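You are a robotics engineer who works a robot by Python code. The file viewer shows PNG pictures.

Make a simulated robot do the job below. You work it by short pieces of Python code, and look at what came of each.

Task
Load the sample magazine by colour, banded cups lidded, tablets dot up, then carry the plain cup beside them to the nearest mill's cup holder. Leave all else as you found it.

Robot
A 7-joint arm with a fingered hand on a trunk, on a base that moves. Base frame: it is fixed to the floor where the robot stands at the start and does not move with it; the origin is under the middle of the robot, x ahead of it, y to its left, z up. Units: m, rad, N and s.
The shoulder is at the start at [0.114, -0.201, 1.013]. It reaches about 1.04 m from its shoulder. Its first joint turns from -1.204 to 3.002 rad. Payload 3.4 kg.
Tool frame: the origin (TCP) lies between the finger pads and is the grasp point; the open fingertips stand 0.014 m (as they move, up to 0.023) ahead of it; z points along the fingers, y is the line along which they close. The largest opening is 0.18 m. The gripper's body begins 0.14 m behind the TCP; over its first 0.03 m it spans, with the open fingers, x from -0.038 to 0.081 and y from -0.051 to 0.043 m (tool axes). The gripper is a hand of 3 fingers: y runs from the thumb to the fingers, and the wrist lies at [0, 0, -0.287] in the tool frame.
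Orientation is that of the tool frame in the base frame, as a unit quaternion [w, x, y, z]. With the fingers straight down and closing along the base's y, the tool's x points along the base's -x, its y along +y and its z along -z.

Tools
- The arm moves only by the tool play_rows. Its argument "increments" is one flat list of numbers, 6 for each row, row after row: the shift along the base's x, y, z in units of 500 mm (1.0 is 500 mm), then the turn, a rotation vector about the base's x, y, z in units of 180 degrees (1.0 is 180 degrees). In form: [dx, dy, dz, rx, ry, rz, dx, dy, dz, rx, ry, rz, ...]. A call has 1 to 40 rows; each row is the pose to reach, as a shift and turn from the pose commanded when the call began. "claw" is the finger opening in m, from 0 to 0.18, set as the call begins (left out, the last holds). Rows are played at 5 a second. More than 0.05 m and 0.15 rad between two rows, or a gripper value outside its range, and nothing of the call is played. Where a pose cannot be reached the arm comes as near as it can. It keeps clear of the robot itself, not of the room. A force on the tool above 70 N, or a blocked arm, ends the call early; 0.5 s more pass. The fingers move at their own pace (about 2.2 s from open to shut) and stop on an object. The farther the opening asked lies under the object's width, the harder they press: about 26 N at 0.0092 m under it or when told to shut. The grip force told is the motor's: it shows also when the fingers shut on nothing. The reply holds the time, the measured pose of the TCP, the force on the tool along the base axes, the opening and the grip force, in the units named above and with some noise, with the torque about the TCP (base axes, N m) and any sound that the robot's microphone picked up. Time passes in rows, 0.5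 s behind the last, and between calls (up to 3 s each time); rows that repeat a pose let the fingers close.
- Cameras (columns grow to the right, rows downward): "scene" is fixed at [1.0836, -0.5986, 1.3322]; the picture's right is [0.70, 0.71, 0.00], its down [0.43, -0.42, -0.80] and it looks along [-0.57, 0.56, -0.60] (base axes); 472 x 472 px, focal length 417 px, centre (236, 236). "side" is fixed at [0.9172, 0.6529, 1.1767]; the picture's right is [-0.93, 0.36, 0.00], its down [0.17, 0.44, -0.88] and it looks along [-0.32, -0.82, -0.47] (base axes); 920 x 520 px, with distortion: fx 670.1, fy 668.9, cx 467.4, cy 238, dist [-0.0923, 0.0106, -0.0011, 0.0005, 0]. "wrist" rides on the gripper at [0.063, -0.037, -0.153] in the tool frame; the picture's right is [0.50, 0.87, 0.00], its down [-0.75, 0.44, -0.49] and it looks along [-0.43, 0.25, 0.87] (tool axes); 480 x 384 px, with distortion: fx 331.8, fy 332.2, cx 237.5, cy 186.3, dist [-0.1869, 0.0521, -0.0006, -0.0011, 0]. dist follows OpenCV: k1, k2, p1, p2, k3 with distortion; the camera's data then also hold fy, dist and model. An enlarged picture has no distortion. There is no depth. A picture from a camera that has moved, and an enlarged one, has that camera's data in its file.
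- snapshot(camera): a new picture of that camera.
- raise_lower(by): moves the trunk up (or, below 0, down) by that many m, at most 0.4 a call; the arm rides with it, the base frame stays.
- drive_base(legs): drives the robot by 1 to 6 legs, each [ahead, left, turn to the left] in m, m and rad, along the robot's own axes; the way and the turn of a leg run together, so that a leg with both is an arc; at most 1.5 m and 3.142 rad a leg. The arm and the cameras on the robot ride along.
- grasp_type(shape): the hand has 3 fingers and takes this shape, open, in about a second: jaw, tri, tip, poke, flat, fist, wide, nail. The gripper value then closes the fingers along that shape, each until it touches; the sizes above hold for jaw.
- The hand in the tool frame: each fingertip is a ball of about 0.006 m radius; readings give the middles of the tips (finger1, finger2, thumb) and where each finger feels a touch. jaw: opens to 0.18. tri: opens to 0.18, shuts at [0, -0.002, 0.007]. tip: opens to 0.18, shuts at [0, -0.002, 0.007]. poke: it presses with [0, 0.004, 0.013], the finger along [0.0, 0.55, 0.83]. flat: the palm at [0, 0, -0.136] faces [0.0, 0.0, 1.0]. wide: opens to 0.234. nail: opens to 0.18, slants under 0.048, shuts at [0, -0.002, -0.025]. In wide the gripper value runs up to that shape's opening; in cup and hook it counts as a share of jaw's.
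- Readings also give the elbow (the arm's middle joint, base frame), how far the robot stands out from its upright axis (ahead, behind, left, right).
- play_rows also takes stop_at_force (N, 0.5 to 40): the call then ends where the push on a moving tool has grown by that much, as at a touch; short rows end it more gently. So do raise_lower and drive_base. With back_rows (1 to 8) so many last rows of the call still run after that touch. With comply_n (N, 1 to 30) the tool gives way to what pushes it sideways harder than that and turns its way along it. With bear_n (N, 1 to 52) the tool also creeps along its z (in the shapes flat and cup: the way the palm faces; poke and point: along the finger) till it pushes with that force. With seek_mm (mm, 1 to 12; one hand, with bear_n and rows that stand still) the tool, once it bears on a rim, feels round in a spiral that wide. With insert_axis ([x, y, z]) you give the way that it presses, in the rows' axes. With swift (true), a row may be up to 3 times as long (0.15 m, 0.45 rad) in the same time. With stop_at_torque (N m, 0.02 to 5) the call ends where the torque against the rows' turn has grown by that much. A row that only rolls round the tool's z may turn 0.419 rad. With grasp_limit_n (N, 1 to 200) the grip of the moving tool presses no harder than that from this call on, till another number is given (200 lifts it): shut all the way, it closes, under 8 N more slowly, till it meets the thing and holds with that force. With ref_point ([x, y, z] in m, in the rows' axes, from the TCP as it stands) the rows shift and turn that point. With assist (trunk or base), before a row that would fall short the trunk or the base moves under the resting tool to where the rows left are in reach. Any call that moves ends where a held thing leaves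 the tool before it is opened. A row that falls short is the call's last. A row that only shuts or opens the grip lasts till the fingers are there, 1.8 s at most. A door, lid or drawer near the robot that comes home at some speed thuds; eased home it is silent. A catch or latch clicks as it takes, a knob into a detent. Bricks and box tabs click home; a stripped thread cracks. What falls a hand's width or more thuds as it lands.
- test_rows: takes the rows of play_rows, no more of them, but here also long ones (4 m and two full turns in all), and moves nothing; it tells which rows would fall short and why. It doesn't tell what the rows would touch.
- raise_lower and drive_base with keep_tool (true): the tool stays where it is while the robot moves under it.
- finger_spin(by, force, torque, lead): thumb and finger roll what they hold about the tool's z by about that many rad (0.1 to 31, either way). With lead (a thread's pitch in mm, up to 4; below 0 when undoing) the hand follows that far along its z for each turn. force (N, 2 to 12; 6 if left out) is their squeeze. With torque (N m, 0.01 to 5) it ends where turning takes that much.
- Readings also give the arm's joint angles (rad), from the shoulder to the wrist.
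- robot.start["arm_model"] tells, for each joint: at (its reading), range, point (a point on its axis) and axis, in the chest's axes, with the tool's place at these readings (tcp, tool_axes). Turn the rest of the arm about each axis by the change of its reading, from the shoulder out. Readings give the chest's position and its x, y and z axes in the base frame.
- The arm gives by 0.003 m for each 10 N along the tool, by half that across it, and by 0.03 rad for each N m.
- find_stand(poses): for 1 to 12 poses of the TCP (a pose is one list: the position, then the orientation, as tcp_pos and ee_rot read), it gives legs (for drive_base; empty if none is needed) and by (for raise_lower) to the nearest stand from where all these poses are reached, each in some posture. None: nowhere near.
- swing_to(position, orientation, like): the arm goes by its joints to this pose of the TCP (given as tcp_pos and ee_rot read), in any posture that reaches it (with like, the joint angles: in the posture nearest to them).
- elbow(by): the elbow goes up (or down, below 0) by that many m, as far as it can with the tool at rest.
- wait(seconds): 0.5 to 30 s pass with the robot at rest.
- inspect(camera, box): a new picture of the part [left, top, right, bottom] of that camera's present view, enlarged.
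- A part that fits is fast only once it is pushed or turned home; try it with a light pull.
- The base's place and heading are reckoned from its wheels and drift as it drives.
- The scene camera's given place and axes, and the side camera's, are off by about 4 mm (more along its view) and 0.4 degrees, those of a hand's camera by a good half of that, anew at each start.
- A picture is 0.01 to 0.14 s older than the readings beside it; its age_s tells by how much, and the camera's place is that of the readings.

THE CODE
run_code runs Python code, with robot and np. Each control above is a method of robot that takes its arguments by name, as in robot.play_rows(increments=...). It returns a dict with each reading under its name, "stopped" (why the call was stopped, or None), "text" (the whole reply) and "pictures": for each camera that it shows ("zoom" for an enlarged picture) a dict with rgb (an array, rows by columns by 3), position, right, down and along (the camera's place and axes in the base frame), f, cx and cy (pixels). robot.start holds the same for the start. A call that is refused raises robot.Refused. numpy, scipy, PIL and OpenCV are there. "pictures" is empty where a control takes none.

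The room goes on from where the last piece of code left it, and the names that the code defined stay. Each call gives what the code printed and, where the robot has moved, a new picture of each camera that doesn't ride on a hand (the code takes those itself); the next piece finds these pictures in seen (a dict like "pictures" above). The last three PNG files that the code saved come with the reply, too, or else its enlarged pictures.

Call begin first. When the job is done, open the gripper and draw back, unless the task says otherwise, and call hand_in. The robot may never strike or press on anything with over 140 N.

Request:
begin()

```text
The code runs in /workdir/runs/start0.
t: 0.0
tcp_pos: [0.3662, -0.374, 0.9268]
ee_rot: [-0.001, 0.0, 1.0, 0.0]
force: [0.1, -0.1, -0.7]
ft_torque: [-0.01, -0.04, 0.01]
finger_gap: 0.1799
gripper_force: 0.0
shape: jaw
fingertips: [[0.0831, 0.0482, 0.0069], [-0.0834, 0.0484, 0.0065], [0.001, -0.0962, 0.0072]]
joint angles: [0.873, 1.878, -0.12, 2.133, -1.105, 1.792, 2.082]
elbow: [0.0822, -0.5676, 1.1264]
trunk travel left (down, up): [-0.125, 0.417]
robot x, y, heading: [-0.0039, 0.0018, -0.003]
stands out: [0.459, 0.255, 0.237, 0.657]
chest position: [0.098, -0.0054, 1.0169]
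chest axes: [[0.9473, 0.0018, -0.3202], [0.0, 1.0, 0.0057], [0.3202, -0.0054, 0.9473]]
at 0 s; pictures: scene, side
```

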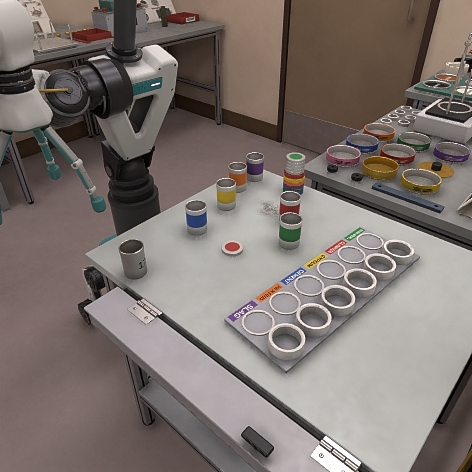

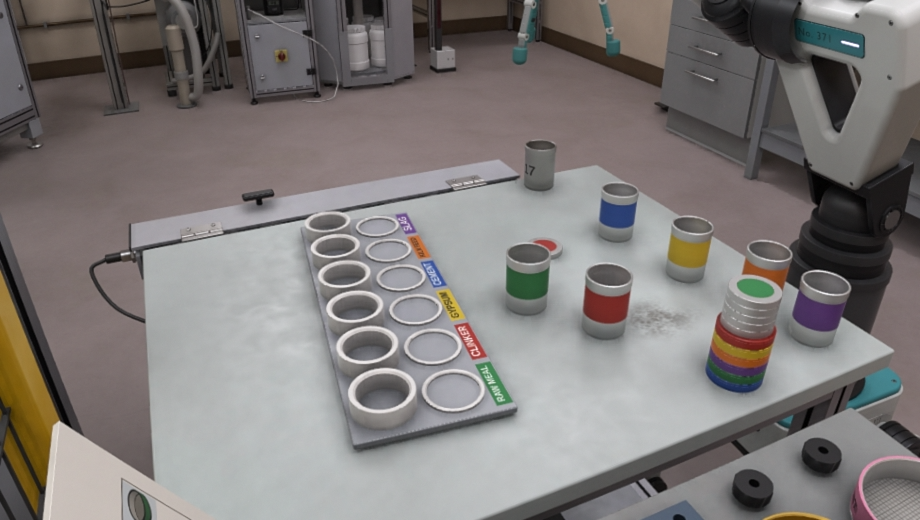

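```python
import pprint
s=robot.start
for k,v in s.items():
    if k!='pictures': print(k, v)
for k,v in s['pictures'].items():
    print(k,{a:b for a,b in v.items() if a!='rgb'})
r=robot.inspect(camera='side',box=[660,200,880,420])
r2=robot.inspect(camera='scene',box=[200,130,340,270])
r3=robot.inspect(camera='side',box=[280,190,580,460])
print(r['text'])
```

```text
stopped None
text t: 0.0
tcp_pos: [0.3662, -0.374, 0.9268]
ee_rot: [-0.001, 0.0, 1.0, 0.0]
force: [0.1, -0.1, -0.7]
ft_torque: [-0.01, -0.04, 0.01]
finger_gap: 0.1799
gripper_force: 0.0
shape: jaw
fingertips: [[0.0831, 0.0482, 0.0069], [-0.0834, 0.0484, 0.0065], [0.001, -0.0962, 0.0072]]
joint angles: [0.873, 1.878, -0.12, 2.133, -1.105, 1.792, 2.082]
elbow: [0.0822, -0.5676, 1.1264]
trunk travel left (down, up): [-0.125, 0.417]
robot x, y, heading: [-0.0039, 0.0018, -0.003]
stands out: [0.459, 0.255, 0.237, 0.657]
chest position: [0.098, -0.0054, 1.0169]
chest axes: [[0.9473, 0.0018, -0.3202], [0.0, 1.0, 0.0057], [0.3202, -0.0054, 0.9473]]
t 0.0
tcp_pos [0.3662, -0.374, 0.9268]
ee_rot [-0.001, 0.0, 1.0, 0.0]
force [0.1, -0.1, -0.7]
ft_torque [-0.01, -0.04, 0.01]
finger_gap 0.1799
gripper_force 0.0
shape jaw
fingertips [[0.0831, 0.0482, 0.0069], [-0.0834, 0.0484, 0.0065], [0.001, -0.0962, 0.0072]]
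joint angles [0.873, 1.878, -0.12, 2.133, -1.105, 1.792, 2.082]
elbow [0.0822, -0.5676, 1.1264]
trunk travel left (down, up) [-0.125, 0.417]
robot x, y, heading [-0.0039, 0.0018, -0.003]
stands out [0.459, 0.255, 0.237, 0.657]
chest position [0.098, -0.0054, 1.0169]
chest axes [[0.9473, 0.0018, -0.3202], [0.0, 1.0, 0.0057], [0.3202, -0.0054, 0.9473]]
arm_model {'at': [0.87336, 1.87745, -0.12043, 2.13349, -1.10514, 1.79333, 2.08131], 'range': [[-1.15192, 2.96706], [-0.40143, 2.56563], [-2.56563, 2.56563], [0.03491, 2.51327], [-2.86234, 2.86234], [-2.00713, 2.00713], [-3.00197, 3.00197]], 'point': [[0.0164, -0.1202, 0.0005], [0.0163, -0.1952, 0.0009], [-0.0107, -0.305, 0.0238], [-0.0504, -0.5625, 0.0994], [0.0393, -0.5345, 0.1709], [0.1866, -0.3609, 0.2752], [0.2043, -0.3614, 0.2232]], 'axis': [[-0.0018, -1.0, 0.0054], [-0.6398, -0.003, -0.7685], [-0.2338, -0.9518, 0.1983], [-0.65, 0.3047, 0.6962], [0.7363, 0.4792, 0.4777], [-0.4599, 0.8723, -0.1661], [0.3216, -0.0108, -0.9468]], 'slides': [False, False, False, False, False, False, False], 'tcp': [0.279, -0.3639, 0.0033], 'tool_axes': [[-0.9469, -0.0003, -0.3216], [0.0032, 0.9999, -0.0103], [0.3216, -0.0108, -0.9468]]}
scene {'position': array([ 1.0836, -0.5986,  1.3322]), 'right': array([0.7032, 0.711 , 0.    ]), 'down': array([ 0.4263, -0.4216, -0.8003]), 'along': array([-0.5691,  0.5627, -0.5996]), 'f': 416.8, 'cx': 236.0, 'cy': 236.0, 'age_s': 0.08}
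wrist {'position': array([ 0.3041, -0.412 ,  1.0792]), 'right': array([-0.5007,  0.8656,  0.001 ]), 'down': array([0.7542, 0.4357, 0.4915]), 'along': array([ 0.425 ,  0.2468, -0.8709]), 'f': 331.8, 'cx': 237.5, 'cy': 186.3, 'fy': 332.2, 'dist': array([-0.1869,  0.0521, -0.0006, -0.0011,  0.    ]), 'model': 'radial', 'age_s': 0.04}
side {'position': array([0.9172, 0.6529, 1.1767]), 'right': array([-0.934 ,  0.3574,  0.    ]), 'down': array([ 0.1685,  0.4405, -0.8818]), 'along': array([-0.3151, -0.8236, -0.4716]), 'f': 670.1, 'cx': 467.4, 'cy': 238.0, 'fy': 668.9, 'dist': array([-0.0923,  0.0106, -0.0011,  0.0005,  0.    ]), 'model': 'radial', 'age_s': 0.122}
2.25 times; it has an f, cx and cy of its own
at 0 s; pictures: 002_zoom.png, 003_zoom.png, 004_zoom.png
```

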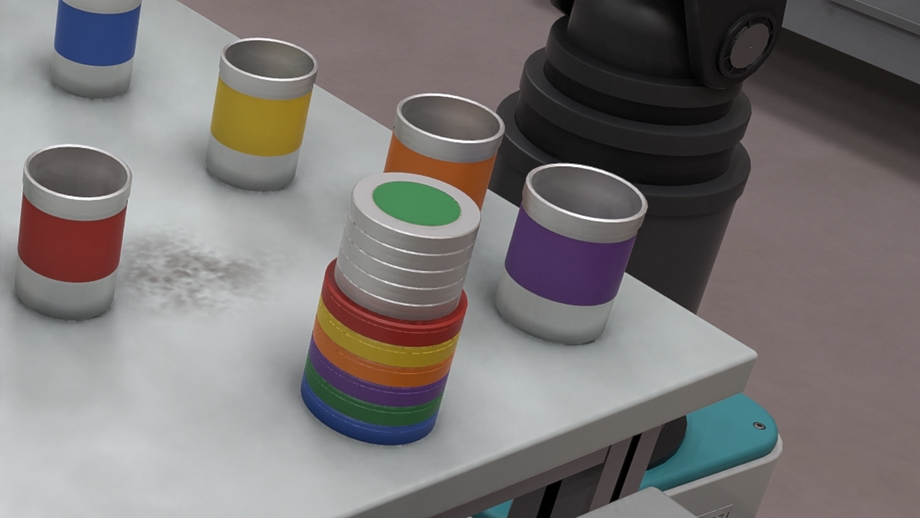

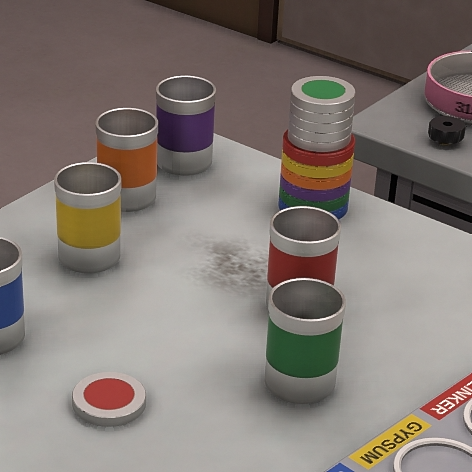

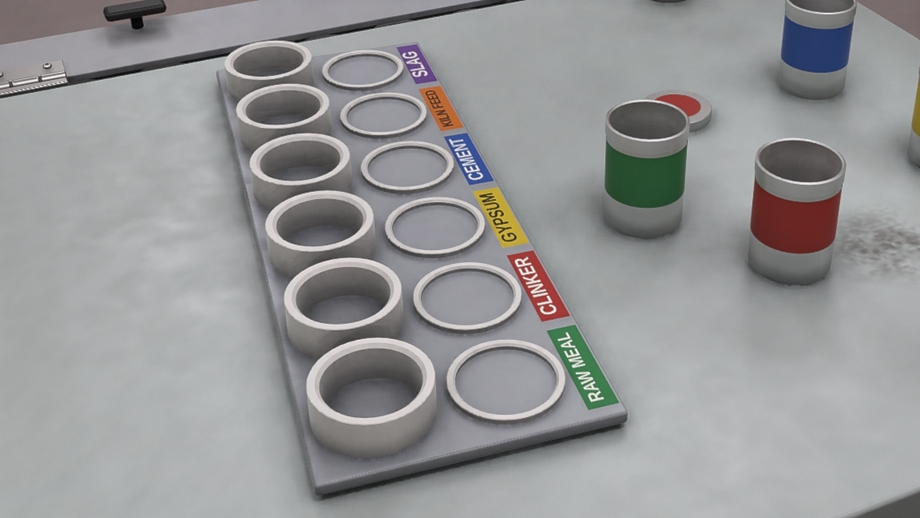

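```python
import cv2
from PIL import Image
w=robot.snapshot(camera='wrist')
print(w['text'])
Image.fromarray(w['pictures']['wrist']['rgb']).resize((960,768),Image.LANCZOS).save('w.png')
r=robot.inspect(camera='side',box=[0,0,460,260])
Image.fromarray(r['pictures']['zoom']['rgb']).save('a.png')
r=robot.inspect(camera='scene',box=[280,20,472,250])
Image.fromarray(r['pictures']['zoom']['rgb']).resize((944,944),Image.LANCZOS).save('b.png')
print({a:b for a,b in r['pictures']['zoom'].items() if a!='rgb'})
```

```text
taken
{'position': array([ 1.0836, -0.5986,  1.3322]), 'right': array([0.7032, 0.711 , 0.    ]), 'down': array([ 0.4263, -0.4216, -0.8003]), 'along': array([-0.5691,  0.5627, -0.5996]), 'f': 855.3, 'cx': -12.3, 'cy': 443.3, 'age_s': 0.08}
at 0 s; pictures: w.png, a.png, b.png
```

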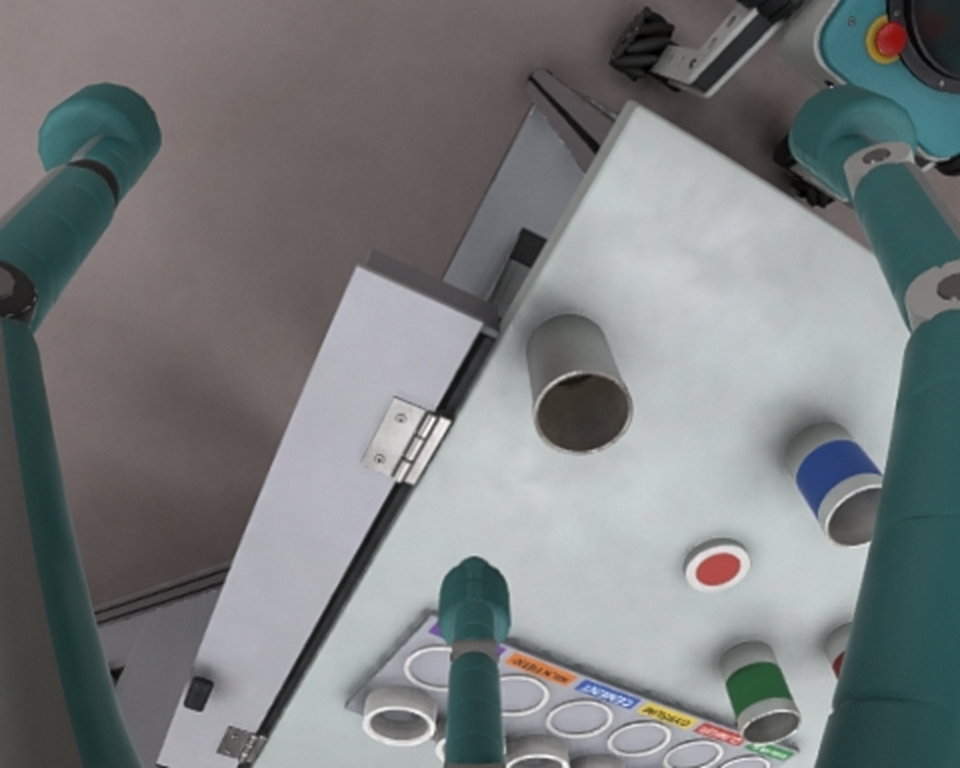

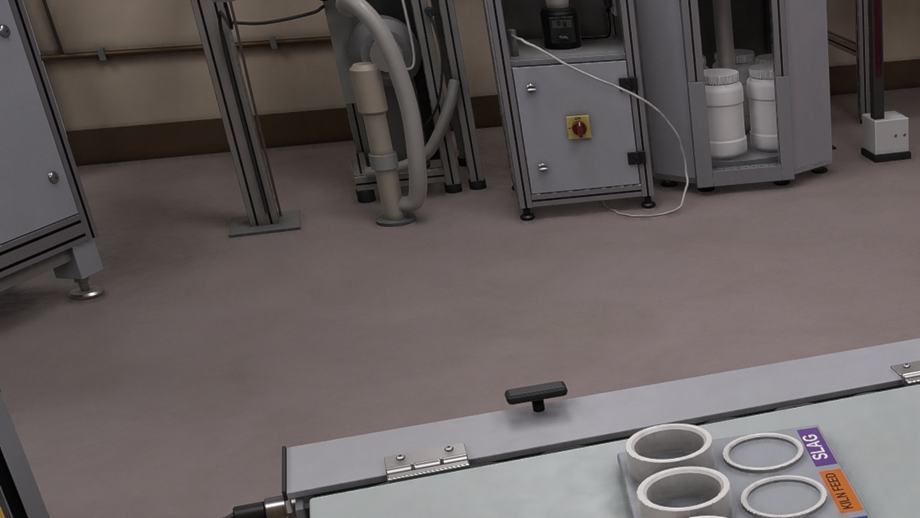

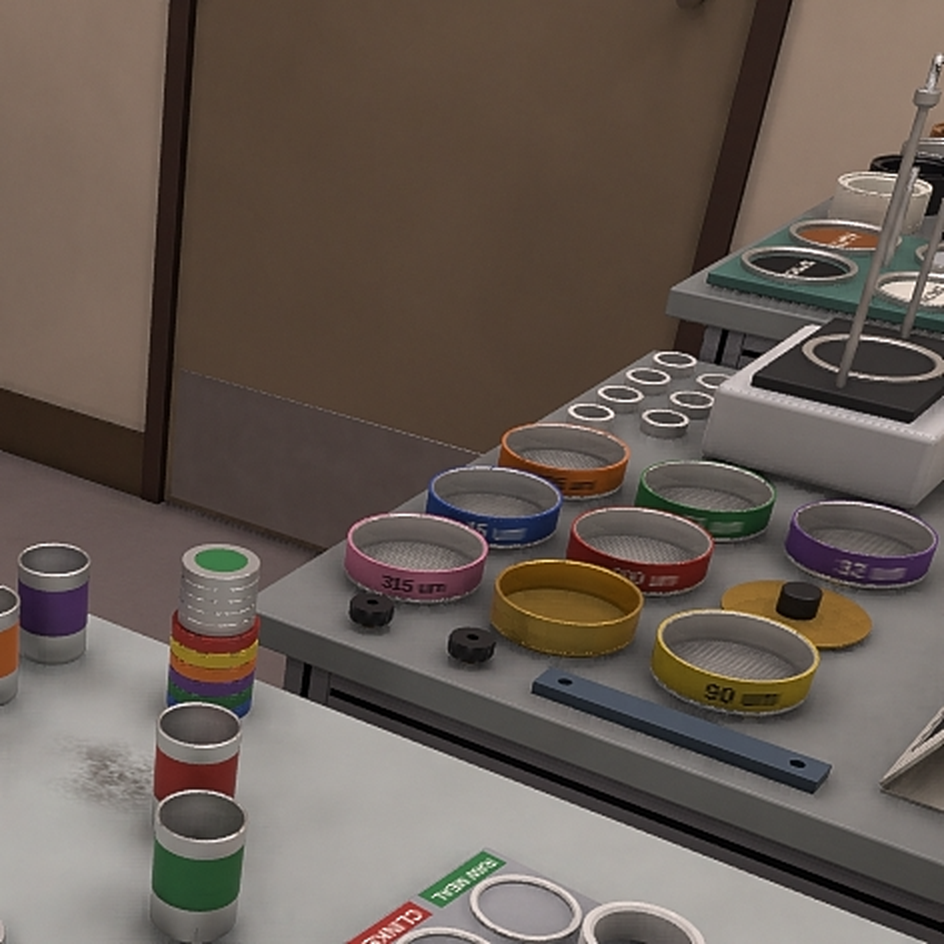

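```python
lib = r'''
import numpy as np, cv2, time
from PIL import Image, ImageDraw
from scipy.spatial.transform import Rotation as Rot
from scipy.optimize import least_squares
np.set_printoptions(precision=4,suppress=True,linewidth=160)
def Kd(p):
    K=np.array([[p['f'],0,p['cx']],[0,p.get('fy',p['f']),p['cy']],[0,0,1.]])
    d=np.array(p['dist'],float) if p.get('dist') is not None else np.zeros(5)
    return K,d
def Rc(p):
    M=np.array([p['right'],p['down'],p['along']],float).T
    u,s,vt=np.linalg.svd(M); return u@vt
def ray(p,uv):
    K,d=Kd(p)
    xy=cv2.undistortPointsIter(np.array(uv,float).reshape(-1,1,2),K,d,None,None,(3,50,1e-9)).reshape(-1,2)
    v=np.c_[xy,np.ones(len(xy))]@Rc(p).T
    v/=np.linalg.norm(v,axis=1)[:,None]
    return v[0] if np.ndim(uv)==1 else v
def onz(p,uv,z):
    v=ray(p,uv); o=np.array(p['position'])
    t=(z-o[2])/v[...,2]
    return o+v*np.array(t)[...,None]
def proj(p,X):
    K,d=Kd(p); X=np.array(X,float)
    Y=(X.reshape(-1,3)-p['position'])@Rc(p)
    uv,_=cv2.projectPoints(Y,np.zeros(3),np.zeros(3),K,d)
    uv=uv.reshape(-1,2)
    return uv[0] if X.ndim==1 else uv
def tri(obs):
    A=np.zeros((3,3));b=np.zeros(3)
    for p,uv in obs:
        v=ray(p,uv);M=np.eye(3)-np.outer(v,v);A+=M;b+=M@p['position']
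    X=np.linalg.solve(A,b)
    e=[np.linalg.norm(np.cross(X-p['position'],ray(p,uv))) for p,uv in obs]
    return X,np.array(e)
def q2R(q): return Rot.from_quat([q[1],q[2],q[3],q[0]])
def R2q(R):
    x,y,z,w=R.as_quat(); return [float(w),float(x),float(y),float(z)]
def save(p,name,s=1):
    im=Image.fromarray(p['rgb'] if isinstance(p,dict) else p)
    if s!=1: im=im.resize((int(im.width*s),int(im.height*s)),Image.LANCZOS)
    im.save(name)
def zoom(cam,box): return robot.inspect(camera=cam,box=[int(b) for b in box])['pictures']['zoom']
def snap(cam): return robot.snapshot(camera=cam)['pictures'][cam]
'''
open('lib.py','w').write(lib); exec(lib)
S0=robot.start['pictures']
sc,sd,wr=S0['scene'],S0['side'],S0['wrist']
print('red tablet',tri([(sc,(232.5,246.5)),(sd,(546,245)),(wr,(358.5,283.5))]))
print('plain rim',tri([(sc,(130.5,246)),(sd,(540,145)),(wr,(291.5,205.5))]))
print('corner',tri([(sc,(85,254)),(sd,(597,165)),(wr,(317,51))]))
print('green tab',tri([(sc,(295.5,156.5)),(sd,(755,288.5))]))
z1=zoom('side',[480,120,720,350]); save(z1,'a.png')
z2=zoom('scene',[210,215,430,385]); save(z2,'b.png',2)
z3=zoom('side',[0,390,230,520]); save(z3,'c.png')
```

```text
red tablet (array([ 0.5296, -0.0658,  0.7293]), array([0.0038, 0.0045, 0.001 ]))
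plain rim (array([ 0.4367, -0.2721,  0.7928]), array([0.003 , 0.0026, 0.0013]))
corner (array([ 0.2968, -0.3191,  0.7188]), array([0.0048, 0.0049, 0.0003]))
green tab (array([0.4602, 0.2442, 0.8275]), array([0.0015, 0.0015]))
at 0 s; pictures: a.png, b.png, c.png
```

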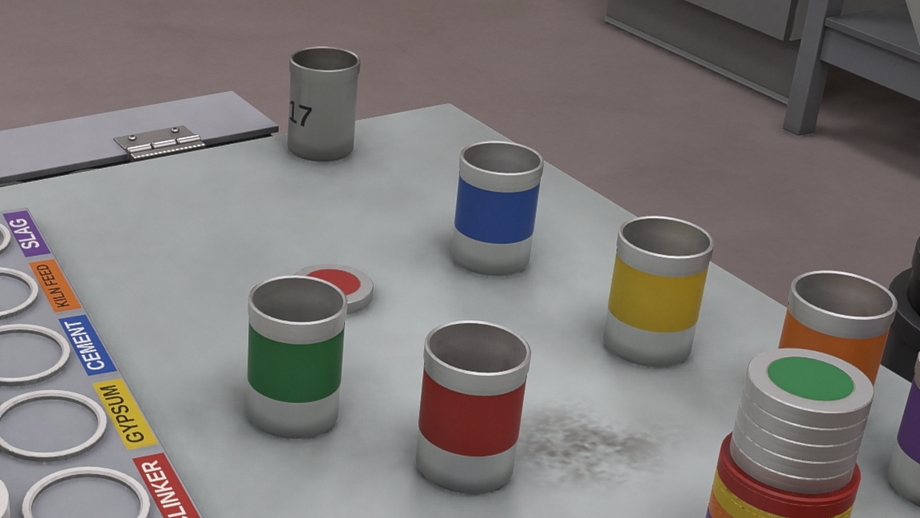

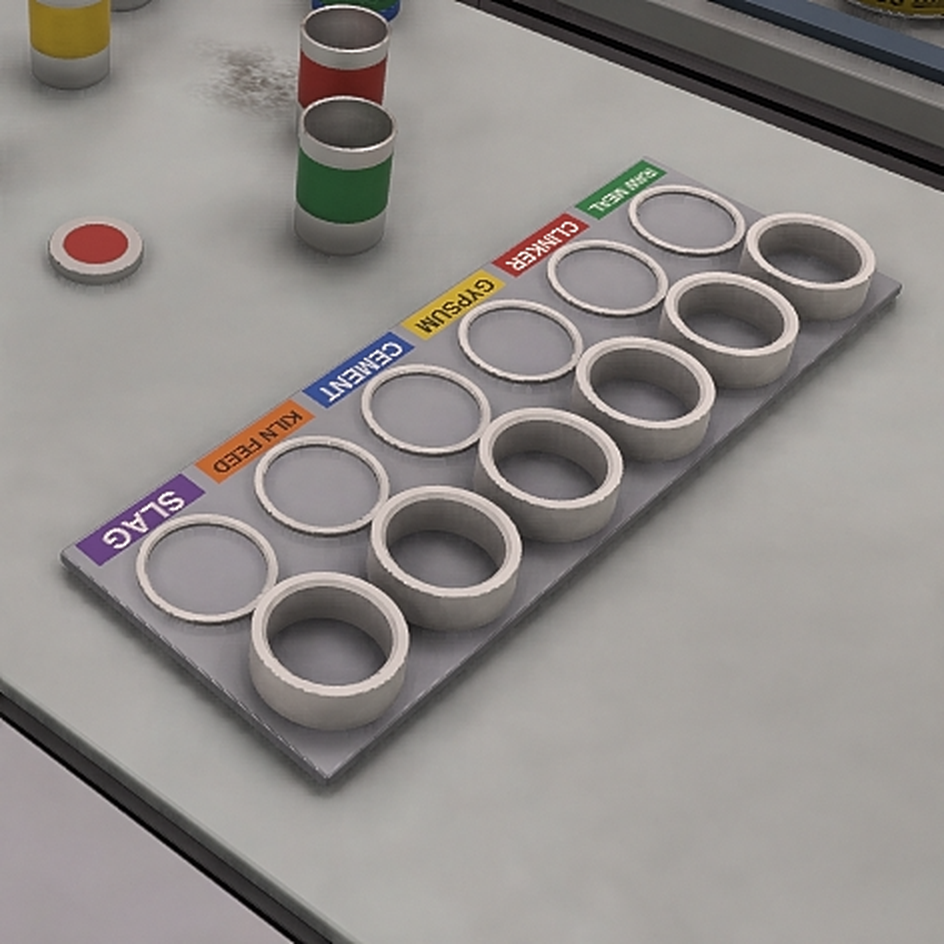

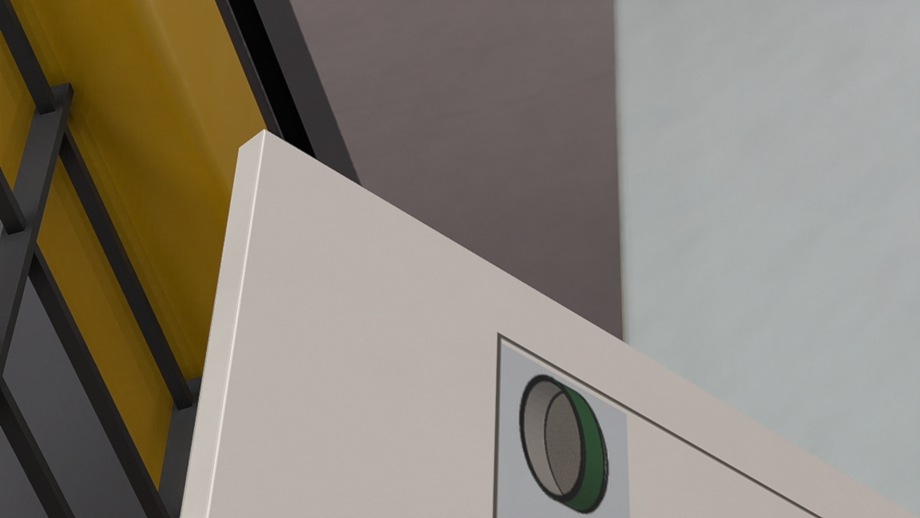

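```python
lib2 = r'''
class St: pass
try: st
except NameError:
    st=St(); st.r=robot.start; st.p=np.array(robot.start['tcp_pos']); st.R=q2R(robot.start['ee_rot']); st.log=[]
RD=q2R([0,0,1,0])
def down(yaw): return Rot.from_euler('z',yaw,degrees=True)*RD
def upd(r,sync=False):
    st.r=r
    if sync or r.get('stopped'):
        st.p=np.array(r['tcp_pos']); st.R=q2R(r['ee_rot'])
    return r
def brief(r=None):
    r=r or st.r
    R=q2R(r['ee_rot'])
    print('t',r['t'],'pos',r['tcp_pos'],'dp',np.round((np.array(r['tcp_pos'])-st.p)*1000,1),'dR',np.round((R*st.R.inv()).as_rotvec(),3),'F',r['force'],'T',r['ft_torque'],'gap',r['finger_gap'],'gf',r['gripper_force'],'stop',r['stopped'], *[l for l in r['text'].split('\n') if any(k in l.lower() for k in ('sound','touch','short','heard','feel','left the'))])
def rows_to(p,R,step=0.03,astep=0.12,hold=1,p0=None,R0=None,ease=True):
    p0=st.p if p0 is None else p0; R0=st.R if R0 is None else R0
    d=np.array(p,float)-p0; rv=(R*R0.inv()).as_rotvec()
    n=max(1,int(np.ceil(max(np.linalg.norm(d)/step,np.linalg.norm(rv)/astep)-1e-9)))
    fr=list(np.arange(1,n+1)/n)
    if ease and n>=3:
        fr=[0.4/n]+list((np.arange(n-1)+1.0)/n*1.0)+[1-0.35/n,1.0]
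    return [(p0+d*f,Rot.from_rotvec(rv*f)*R0) for f in fr]+[(p0+d,R)]*hold
def inc(poses):
    out=[]
    for p,R in poses:
        out+=list((np.array(p)-st.p)/0.5)+list((R*st.R.inv()).as_rotvec()/np.pi)
    return [float(x) for x in out]
def play(poses,**kw):
    r=None
    while poses:
        ch=poses[:40]
        # keep a chunk's turn under 170 deg
        for i,(p,R) in enumerate(ch):
            if (R*st.R.inv()).magnitude()>2.9: ch=ch[:i]; break
        poses=poses[len(ch):]
        r=robot.play_rows(increments=inc(ch),**kw); kw.pop('claw',None)
        st.p=np.array(ch[-1][0],float); st.R=ch[-1][1]
        upd(r)
        if r['stopped']: break
    return r
def go(p=None,R=None,step=0.03,astep=0.12,hold=1,v=True,**kw):
    p=st.p if p is None else np.array(p,float); R=st.R if R is None else R
    r=play(rows_to(p,R,step,astep,hold),**kw)
    if v: brief(r)
    return r
def test(p,R=None):
    R=st.R if R is None else R
    r=robot.test_rows(increments=inc([(np.array(p),R)])); return r['text']
def claw(w,n=3,v=True,**kw):
    r=play([(st.p,st.R)]*n,claw=w,**kw)
    if v: brief(r)
    return r
'''
open('lib2.py','w').write(lib2); exec(lib2)
print(test([0.45,-0.15,0.98]))
r=go([0.45,-0.15,0.98])
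print(r['text'])
W=[snap('wrist')]; save(W[-1],'w.png',2)
```

```text
every row is in reach
fingertips at the last pose, as now bent (base frame): [[0.367, -0.101, 0.974], [0.533, -0.101, 0.974], [0.45, -0.245, 0.974]]
t 3.6 pos [0.4519, -0.1517, 0.982] dp [ 1.9 -1.7  2. ] dR [ 0.002  0.    -0.   ] F [-0.4, 0.4, 0.2] T [-0.01, 0.0, 0.0] gap 0.1799 gf 0.0 stop None
t: 3.6
tcp_pos: [0.4519, -0.1517, 0.982]
ee_rot: [-0.001, 0.0, 1.0, 0.001]
force: [-0.4, 0.4, 0.2]
ft_torque: [-0.01, 0.0, 0.0]
finger_gap: 0.1799
gripper_force: 0.0
shape: jaw
fingertips: [[0.0831, 0.0482, 0.0069], [-0.0834, 0.0484, 0.0065], [0.001, -0.0962, 0.0072]]
joint angles: [-0.007, 2.433, 0.73, 1.976, -0.752, 1.443, 2.386]
elbow: [0.2354, -0.4366, 1.2952]
joints allow a turn about the tool's z of: [0.698, -5.76]
trunk travel left (down, up): [-0.125, 0.417]
robot x, y, heading: [-0.0039, 0.0018, -0.003]
stands out: [0.552, 0.255, 0.237, 0.525]
chest position: [0.0998, -0.0039, 1.0182]
chest axes: [[0.947, 0.0013, -0.3212], [0.0, 1.0, 0.0041], [0.3212, -0.0038, 0.947]]
at 4 s; pictures: scene, side, w.png
```

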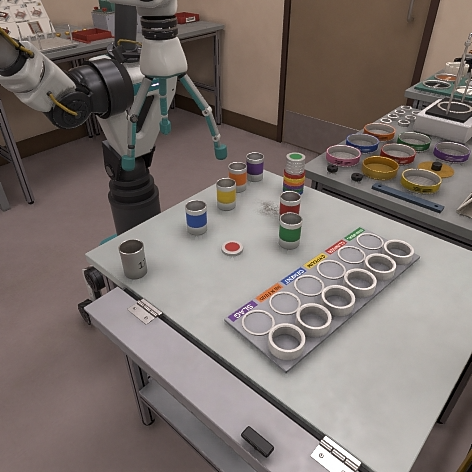

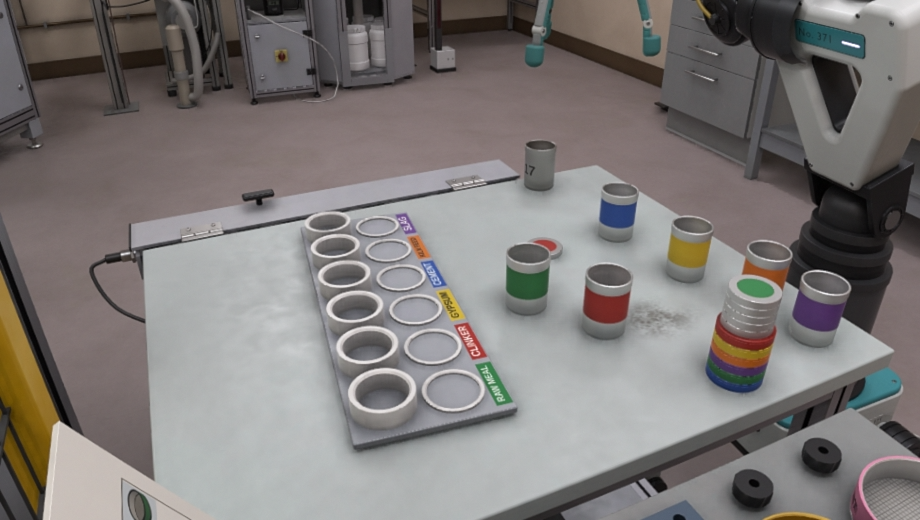

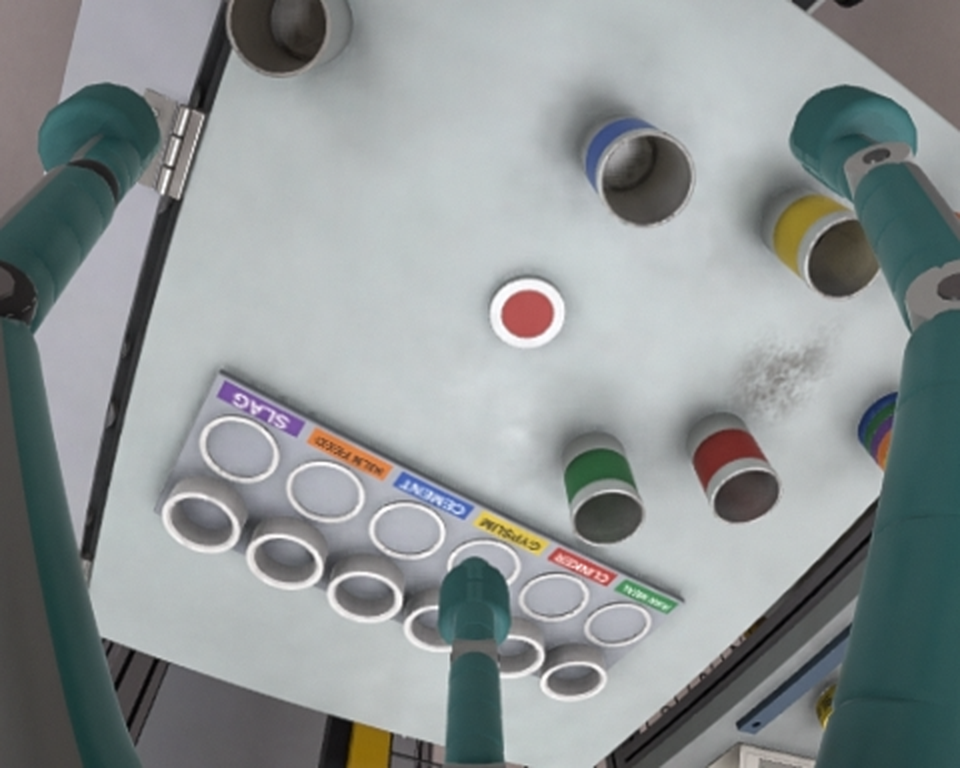

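```python
r=go([0.62,0.05,0.93]); 
r=robot.wait(seconds=1); upd(r); brief()
W.append(snap('wrist')); save(W[-1],'w.png',2)
ims=[]
uv=proj(sd,[0.62,0.05,0.97]); print(uv)
for w in [0.07,0.05,0.02]:
    r=claw(w,n=8); print(r['fingertips'])
    z=zoom('side',[uv[0]-100,uv[1]-90,uv[0]+100,uv[1]+70]); ims.append(z['rgb'][:,230:690])
save(np.hstack(ims),'a.png')
save(snap('wrist'),'b.png',2)
```

```text
t 5.5 pos [0.5323, -0.0566, 0.9582] dp [ -87.7 -106.6   28.2] dR [ 0.002  0.    -0.   ] F [-0.2, -0.4, -0.6] T [0.0, 0.06, -0.01] gap 0.1799 gf 0.1 stop None out of reach, approached as far as the arm can: row 6 (row 6: joint 2 at its end (1 is at the shoulder); short by 0.023 m and 0.0 rad)
t 6.5 pos [0.5322, -0.057, 0.9586] dp [ -87.8 -107.    28.6] dR [ 0.002  0.    -0.   ] F [-0.3, 0.2, -0.9] T [-0.04, -0.02, 0.01] gap 0.1799 gf 0.1 stop None
[527.7316 108.7077]
t 9.9 pos [0.5322, -0.057, 0.9586] dp [ -87.8 -107.    28.6] dR [ 0.002  0.    -0.   ] F [-0.3, 0.5, -0.4] T [0.0, -0.03, 0.0] gap 0.0701 gf 0.0 stop None
[[0.0351, 0.0203, 0.0074], [-0.0342, 0.0204, 0.0062], [0.0002, -0.0416, 0.0074]]
t 12.3 pos [0.5322, -0.057, 0.9586] dp [ -87.8 -107.    28.6] dR [ 0.002  0.    -0.   ] F [-0.2, -0.5, -0.3] T [-0.01, -0.02, -0.04] gap 0.0483 gf 0.1 stop None
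[[0.0271, 0.0154, 0.0079], [-0.027, 0.0165, 0.0079], [-0.0002, -0.031, 0.0081]]
t 14.7 pos [0.5322, -0.057, 0.9586] dp [ -87.8 -107.    28.6] dR [ 0.002  0.    -0.   ] F [0.2, 0.4, 0.6] T [0.03, -0.01, 0.01] gap 0.02 gf 0.1 stop None
[[0.0138, 0.0079, 0.0071], [-0.0137, 0.0075, 0.007], [0.0009, -0.0165, 0.0067]]
at 15 s; pictures: scene, side, w.png, a.png, b.png
```

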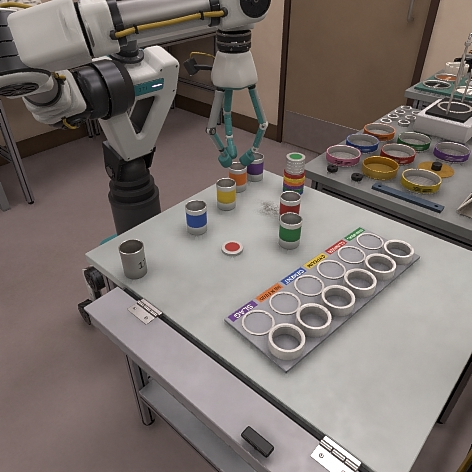

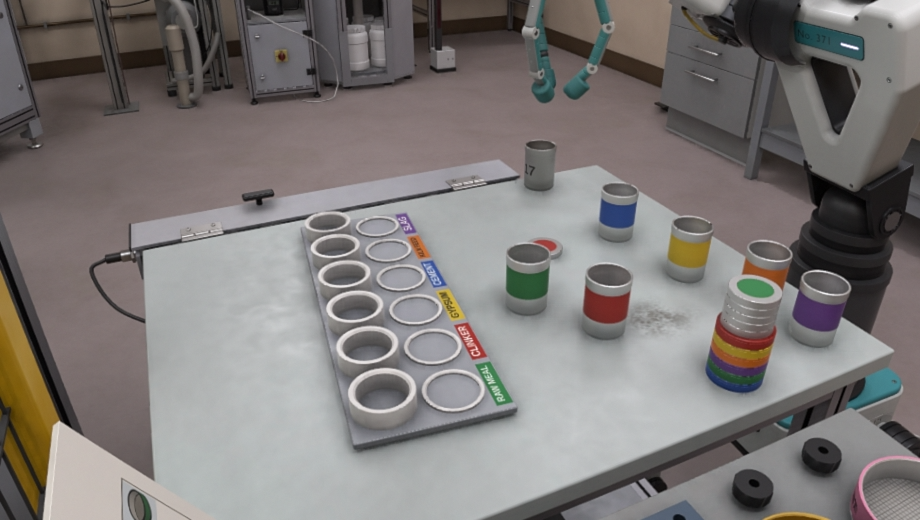

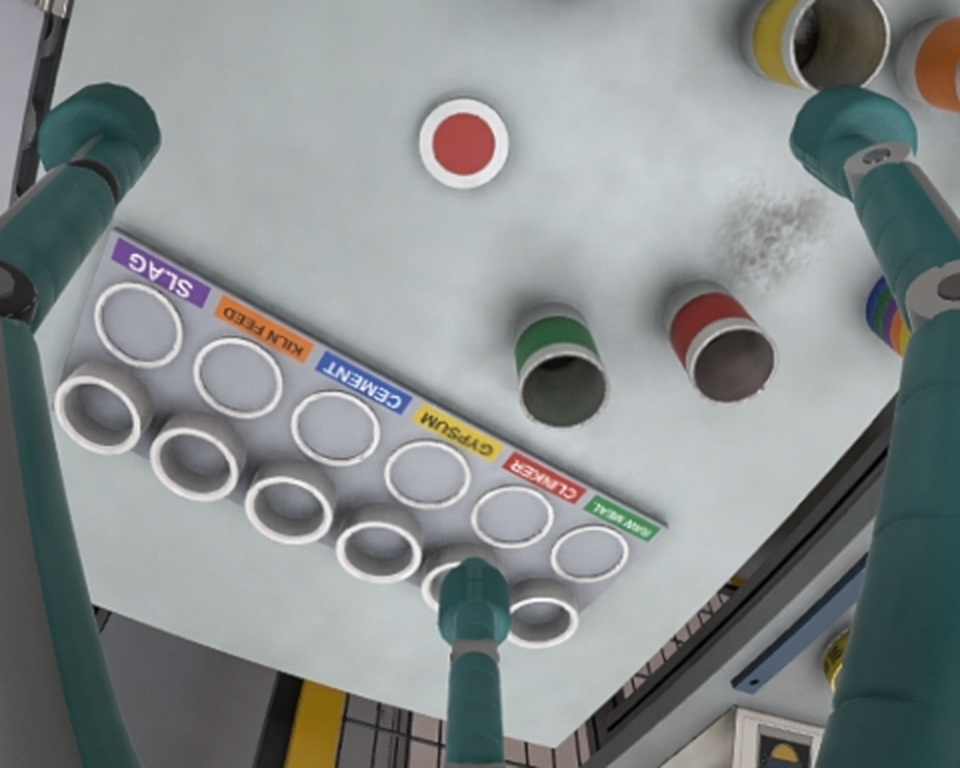

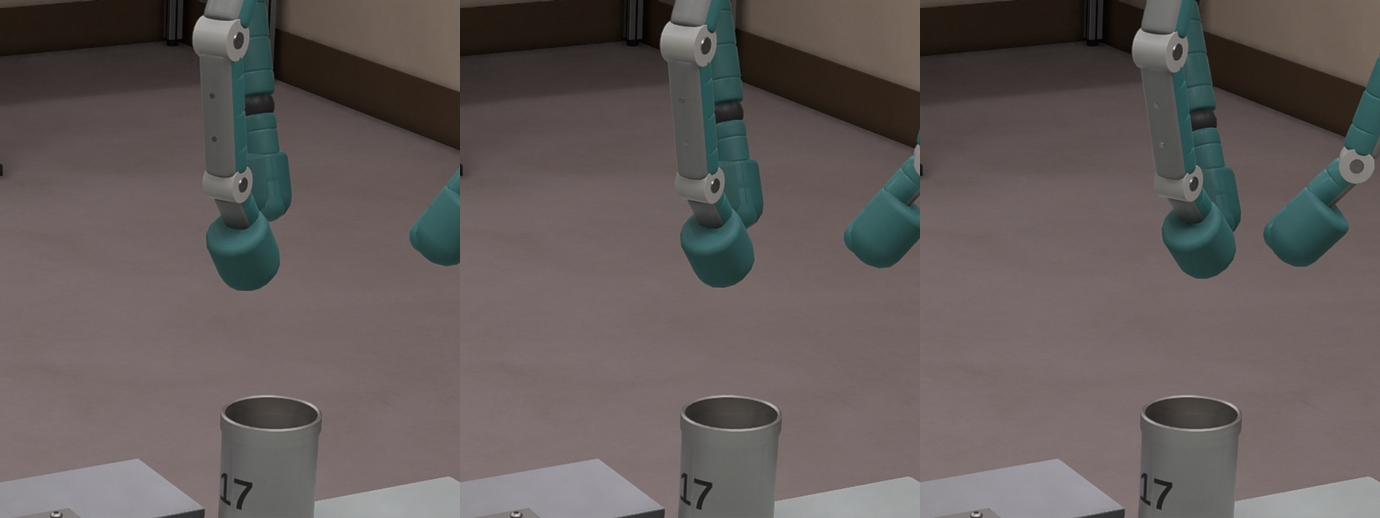

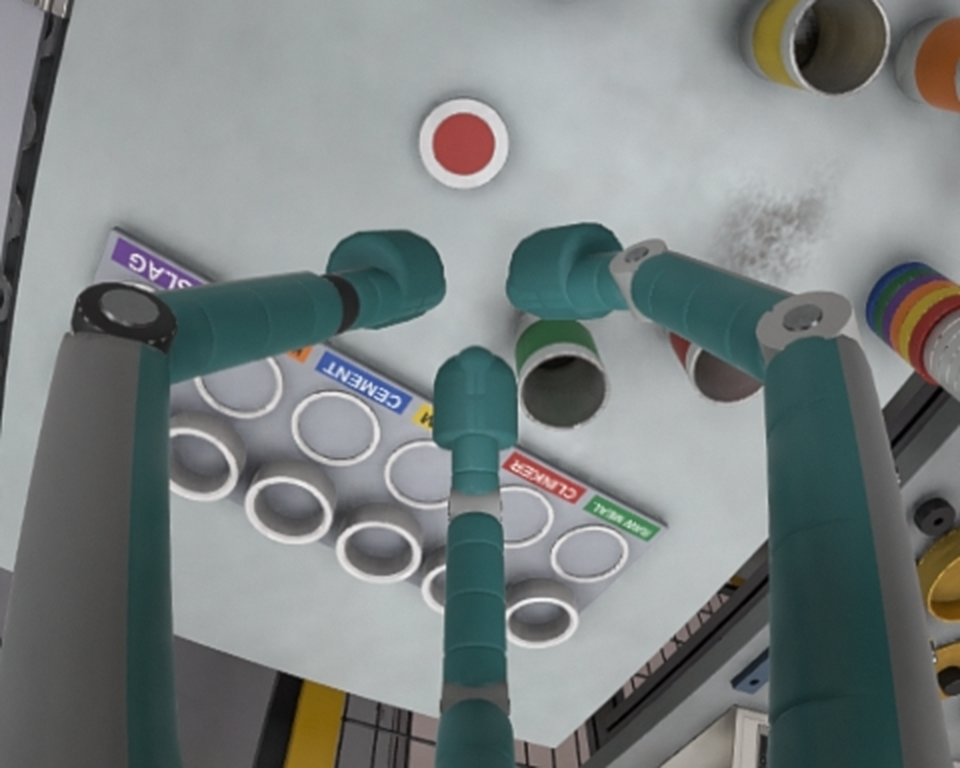

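```python
lib3 = r'''
def upd(r,sync=False):
    st.r=r
    r['short']=('out of reach' in r['text']) or ('short by' in r['text'])
    if sync or r.get('stopped') or r['short']:
        st.p=np.array(r['tcp_pos']); st.R=q2R(r['ee_rot'])
    return r
def play(poses,**kw):
    r=None
    while poses:
        ch=poses[:40]
        for i,(p,R) in enumerate(ch):
            if (R*st.R.inv()).magnitude()>2.9: ch=ch[:i]; break
        poses=poses[len(ch):]
        r=robot.play_rows(increments=inc(ch),**kw); kw.pop('claw',None)
        st.p=np.array(ch[-1][0],float); st.R=ch[-1][1]
        upd(r)
        if r['stopped'] or r['short']: break
    return r
'''
open('lib3.py','w').write(lib3); exec(lib3)
upd(st.r,True)
r=robot.raise_lower(by=0.22,keep_tool=True); upd(r,True); print(r['text'])
```

```text
t: 16.3
tcp_pos: [0.5303, -0.0576, 0.9573]
ee_rot: [-0.002, 0.0, 1.0, 0.002]
force: [-0.3, 1.1, 0.5]
ft_torque: [0.01, 0.01, 0.01]
finger_gap: 0.02
gripper_force: 0.0
shape: jaw
fingertips: [[0.0138, 0.0079, 0.0071], [-0.0137, 0.0075, 0.007], [0.0009, -0.0165, 0.0067]]
joint angles: [-1.026, 2.564, 1.543, 1.669, -1.272, 1.698, 2.679]
elbow: [0.4034, -0.3831, 1.1958]
out of reach, approached as far as the arm can: row 1
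trunk travel left (down, up): [-0.193, 0.349]
robot x, y, heading: [-0.0039, 0.0018, -0.003]
stands out: [0.64, 0.255, 0.237, 0.458]
chest position: [0.0669, -0.0036, 1.0844]
chest axes: [[0.9781, 0.0007, -0.2083], [0.0, 1.0, 0.0034], [0.2083, -0.0033, 0.9781]]
at 16 s; pictures: scene, side
```

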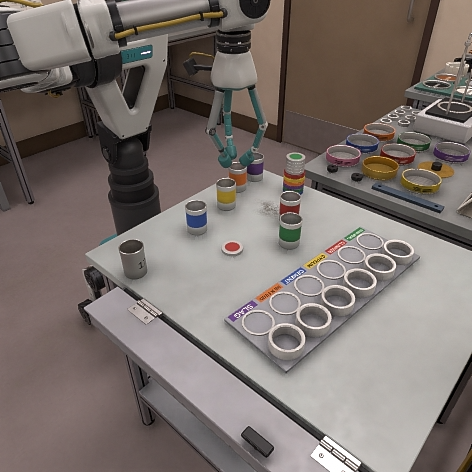

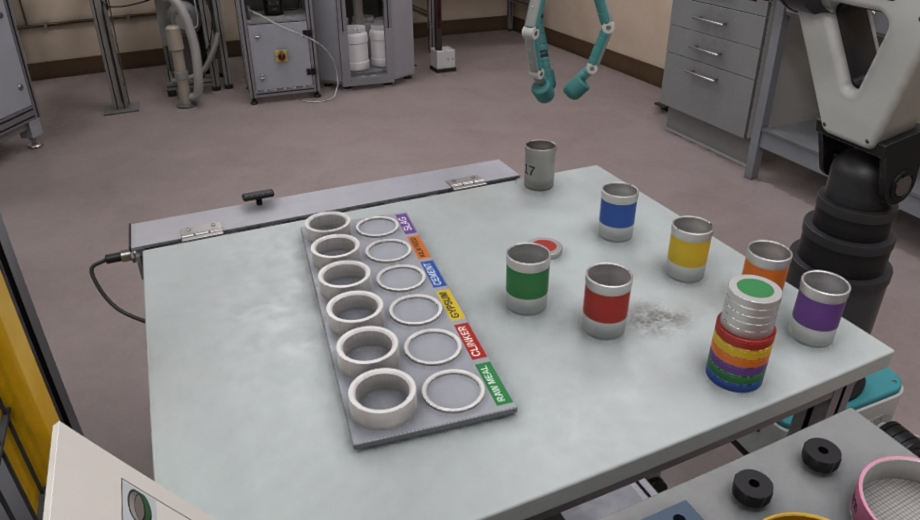

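```python
lib4 = r'''
AM=robot.start['arm_model']
AT=np.array(AM['at']);AP=np.array(AM['point']);AX=np.array(AM['axis']);AX=AX/np.linalg.norm(AX,axis=1)[:,None]
RNG=np.array(AM['range'])
def fk_chest(q):
    R=np.eye(3);t=np.zeros(3);pts=[];axs=[]
    for i in range(7):
        pts.append(R@AP[i]+t); axs.append(R@AX[i])
        Ri=Rot.from_rotvec(AX[i]*(q[i]-AT[i])).as_matrix()
        t=t+R@(AP[i]-Ri@AP[i]); R=R@Ri
    return R@np.array(AM['tcp'])+t, R@np.array(AM['tool_axes']).T, np.array(pts), np.array(axs)
def chest(r=None):
    r=r or st.r
    return np.array(r['chest position']),np.array(r['chest axes']).T
def fk(q,ch=None):
    c,C=ch or chest(); p,R,pts,axs=fk_chest(q)
    return c+C@p, C@R, c+pts@C.T, axs@C.T
def ik(p,R,q0,ch=None,w=0.0,margin=0.05,qref=None):
    Rm=R.as_matrix(); qref=q0 if qref is None else qref
    def f(q):
        a,B,_,_=fk(q,ch)
        return np.r_[(a-p),0.3*Rot.from_matrix(B@Rm.T).as_rotvec(),w*(q-qref)]
    lo=RNG[:,0]+margin;hi=RNG[:,1]-margin
    s=least_squares(f,np.clip(q0,lo+1e-4,hi-1e-4),bounds=(lo,hi),max_nfev=60)
    return s.x,np.linalg.norm(s.fun[:6])
'''
open('lib4.py','w').write(lib4); exec(lib4)
q=np.array(st.r['joint angles']); print(fk(q)[0],st.r['tcp_pos']); print(fk(q)[2])
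zt=0.72
for n,uv in dict(green=(528,252),red=(608.5,273),blue=(619.5,189),yellow=(691.5,224),orange=(769,250),purple=(825,281),plain=(540,145)).items():
    print(n,onz(sd,uv,0.792))
for uv in [(383,389),(367,343),(354.5,304),(344,273),(335,244),(327,220)]: print(onz(sd,uv,0.75))
for uv in [(453.5,390),(433,346),(415,309),(401,277),(388,250),(377,226)]: print(onz(sd,uv,0.732))
for uv in [(597,165),(893,351),(143,252)]: print('tbl',onz(sd,uv,0.72))
```

```text
[ 0.5292 -0.0524  0.96  ] [0.5303, -0.0576, 0.9573]
[[ 0.083  -0.1238  1.0811]
 [ 0.083  -0.1988  1.0812]
 [ 0.1741 -0.2617  1.1134]
 [ 0.4038 -0.3818  1.1935]
 [ 0.4813 -0.2958  1.2171]
 [ 0.5293 -0.0519  1.2472]
 [ 0.5292 -0.0519  1.1923]]
green [0.6063 0.0391 0.792 ]
red [0.5431 0.1146 0.792 ]
blue [ 0.406  -0.0796  0.792 ]
yellow [0.3788 0.0482 0.792 ]
orange [0.3336 0.1392 0.792 ]
purple [0.3252 0.2186 0.792 ]
plain [ 0.4318 -0.2805  0.792 ]
[0.8167 0.1648 0.75  ]
[0.8139 0.0885 0.75  ]
[0.81   0.0114 0.75  ]
[ 0.8071 -0.0609  0.75  ]
[ 0.803  -0.1394  0.75  ]
[ 0.7999 -0.2148  0.75  ]
[0.7473 0.1704 0.732 ]
[0.7437 0.0952 0.732 ]
[0.741 0.02  0.732]
[ 0.7365 -0.0555  0.732 ]
[ 0.7336 -0.1299  0.732 ]
[ 0.73   -0.2055  0.732 ]
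tbl [ 0.2901 -0.3243  0.72  ]
tbl [0.2595 0.2822 0.72  ]
tbl [ 1.058  -0.2694  0.72  ]
at 16 s; pictures: none, as the robot has not moved
```

```python
print('wheel',onz(wr,(310,27),0.05),onz(wr,(330,8),0.08),'foot',onz(wr,(267,36),0.0), 'wheel2', onz(wr,(400,90),0.05))
z=zoom('side',[700,330,920,480]); save(z,'a.png')
z=zoom('scene',[50,220,210,450]); save(z,'b.png',2)
q0=[0,0,1,0]
P=[[0.817,0.165,0.78],[0.817,0.165,0.88],[0.8,-0.215,0.78],[0.8,-0.215,0.88],[0.46,0.244,0.9],[0.46,0.244,0.73],[0.325,0.219,0.78],[0.38,0.048,0.78],[0.406,-0.08,0.78],[0.406,-0.08,0.9]]
r=robot.find_stand(poses=[p+q0 for p in P]); print(r['text'])
r=robot.find_stand(poses=[p+q0 for p in P[:6]]); print(r['text'])
```

```text
wheel [ 0.2376 -0.2039  0.05  ] [ 0.1654 -0.1908  0.08  ] foot [ 0.3268 -0.2926  0.    ] wheel2 [0.2337 0.1567 0.05  ]
legs: [[0.0, 0.075, 0.0], [0.0, 0.0, 0.262]]
by: -0.1
legs: [[0.075, -0.225, 0.0], [0.0, 0.0, 1.571]]
by: -0.1
at 16 s; pictures: scene, side, a.png, b.png
```

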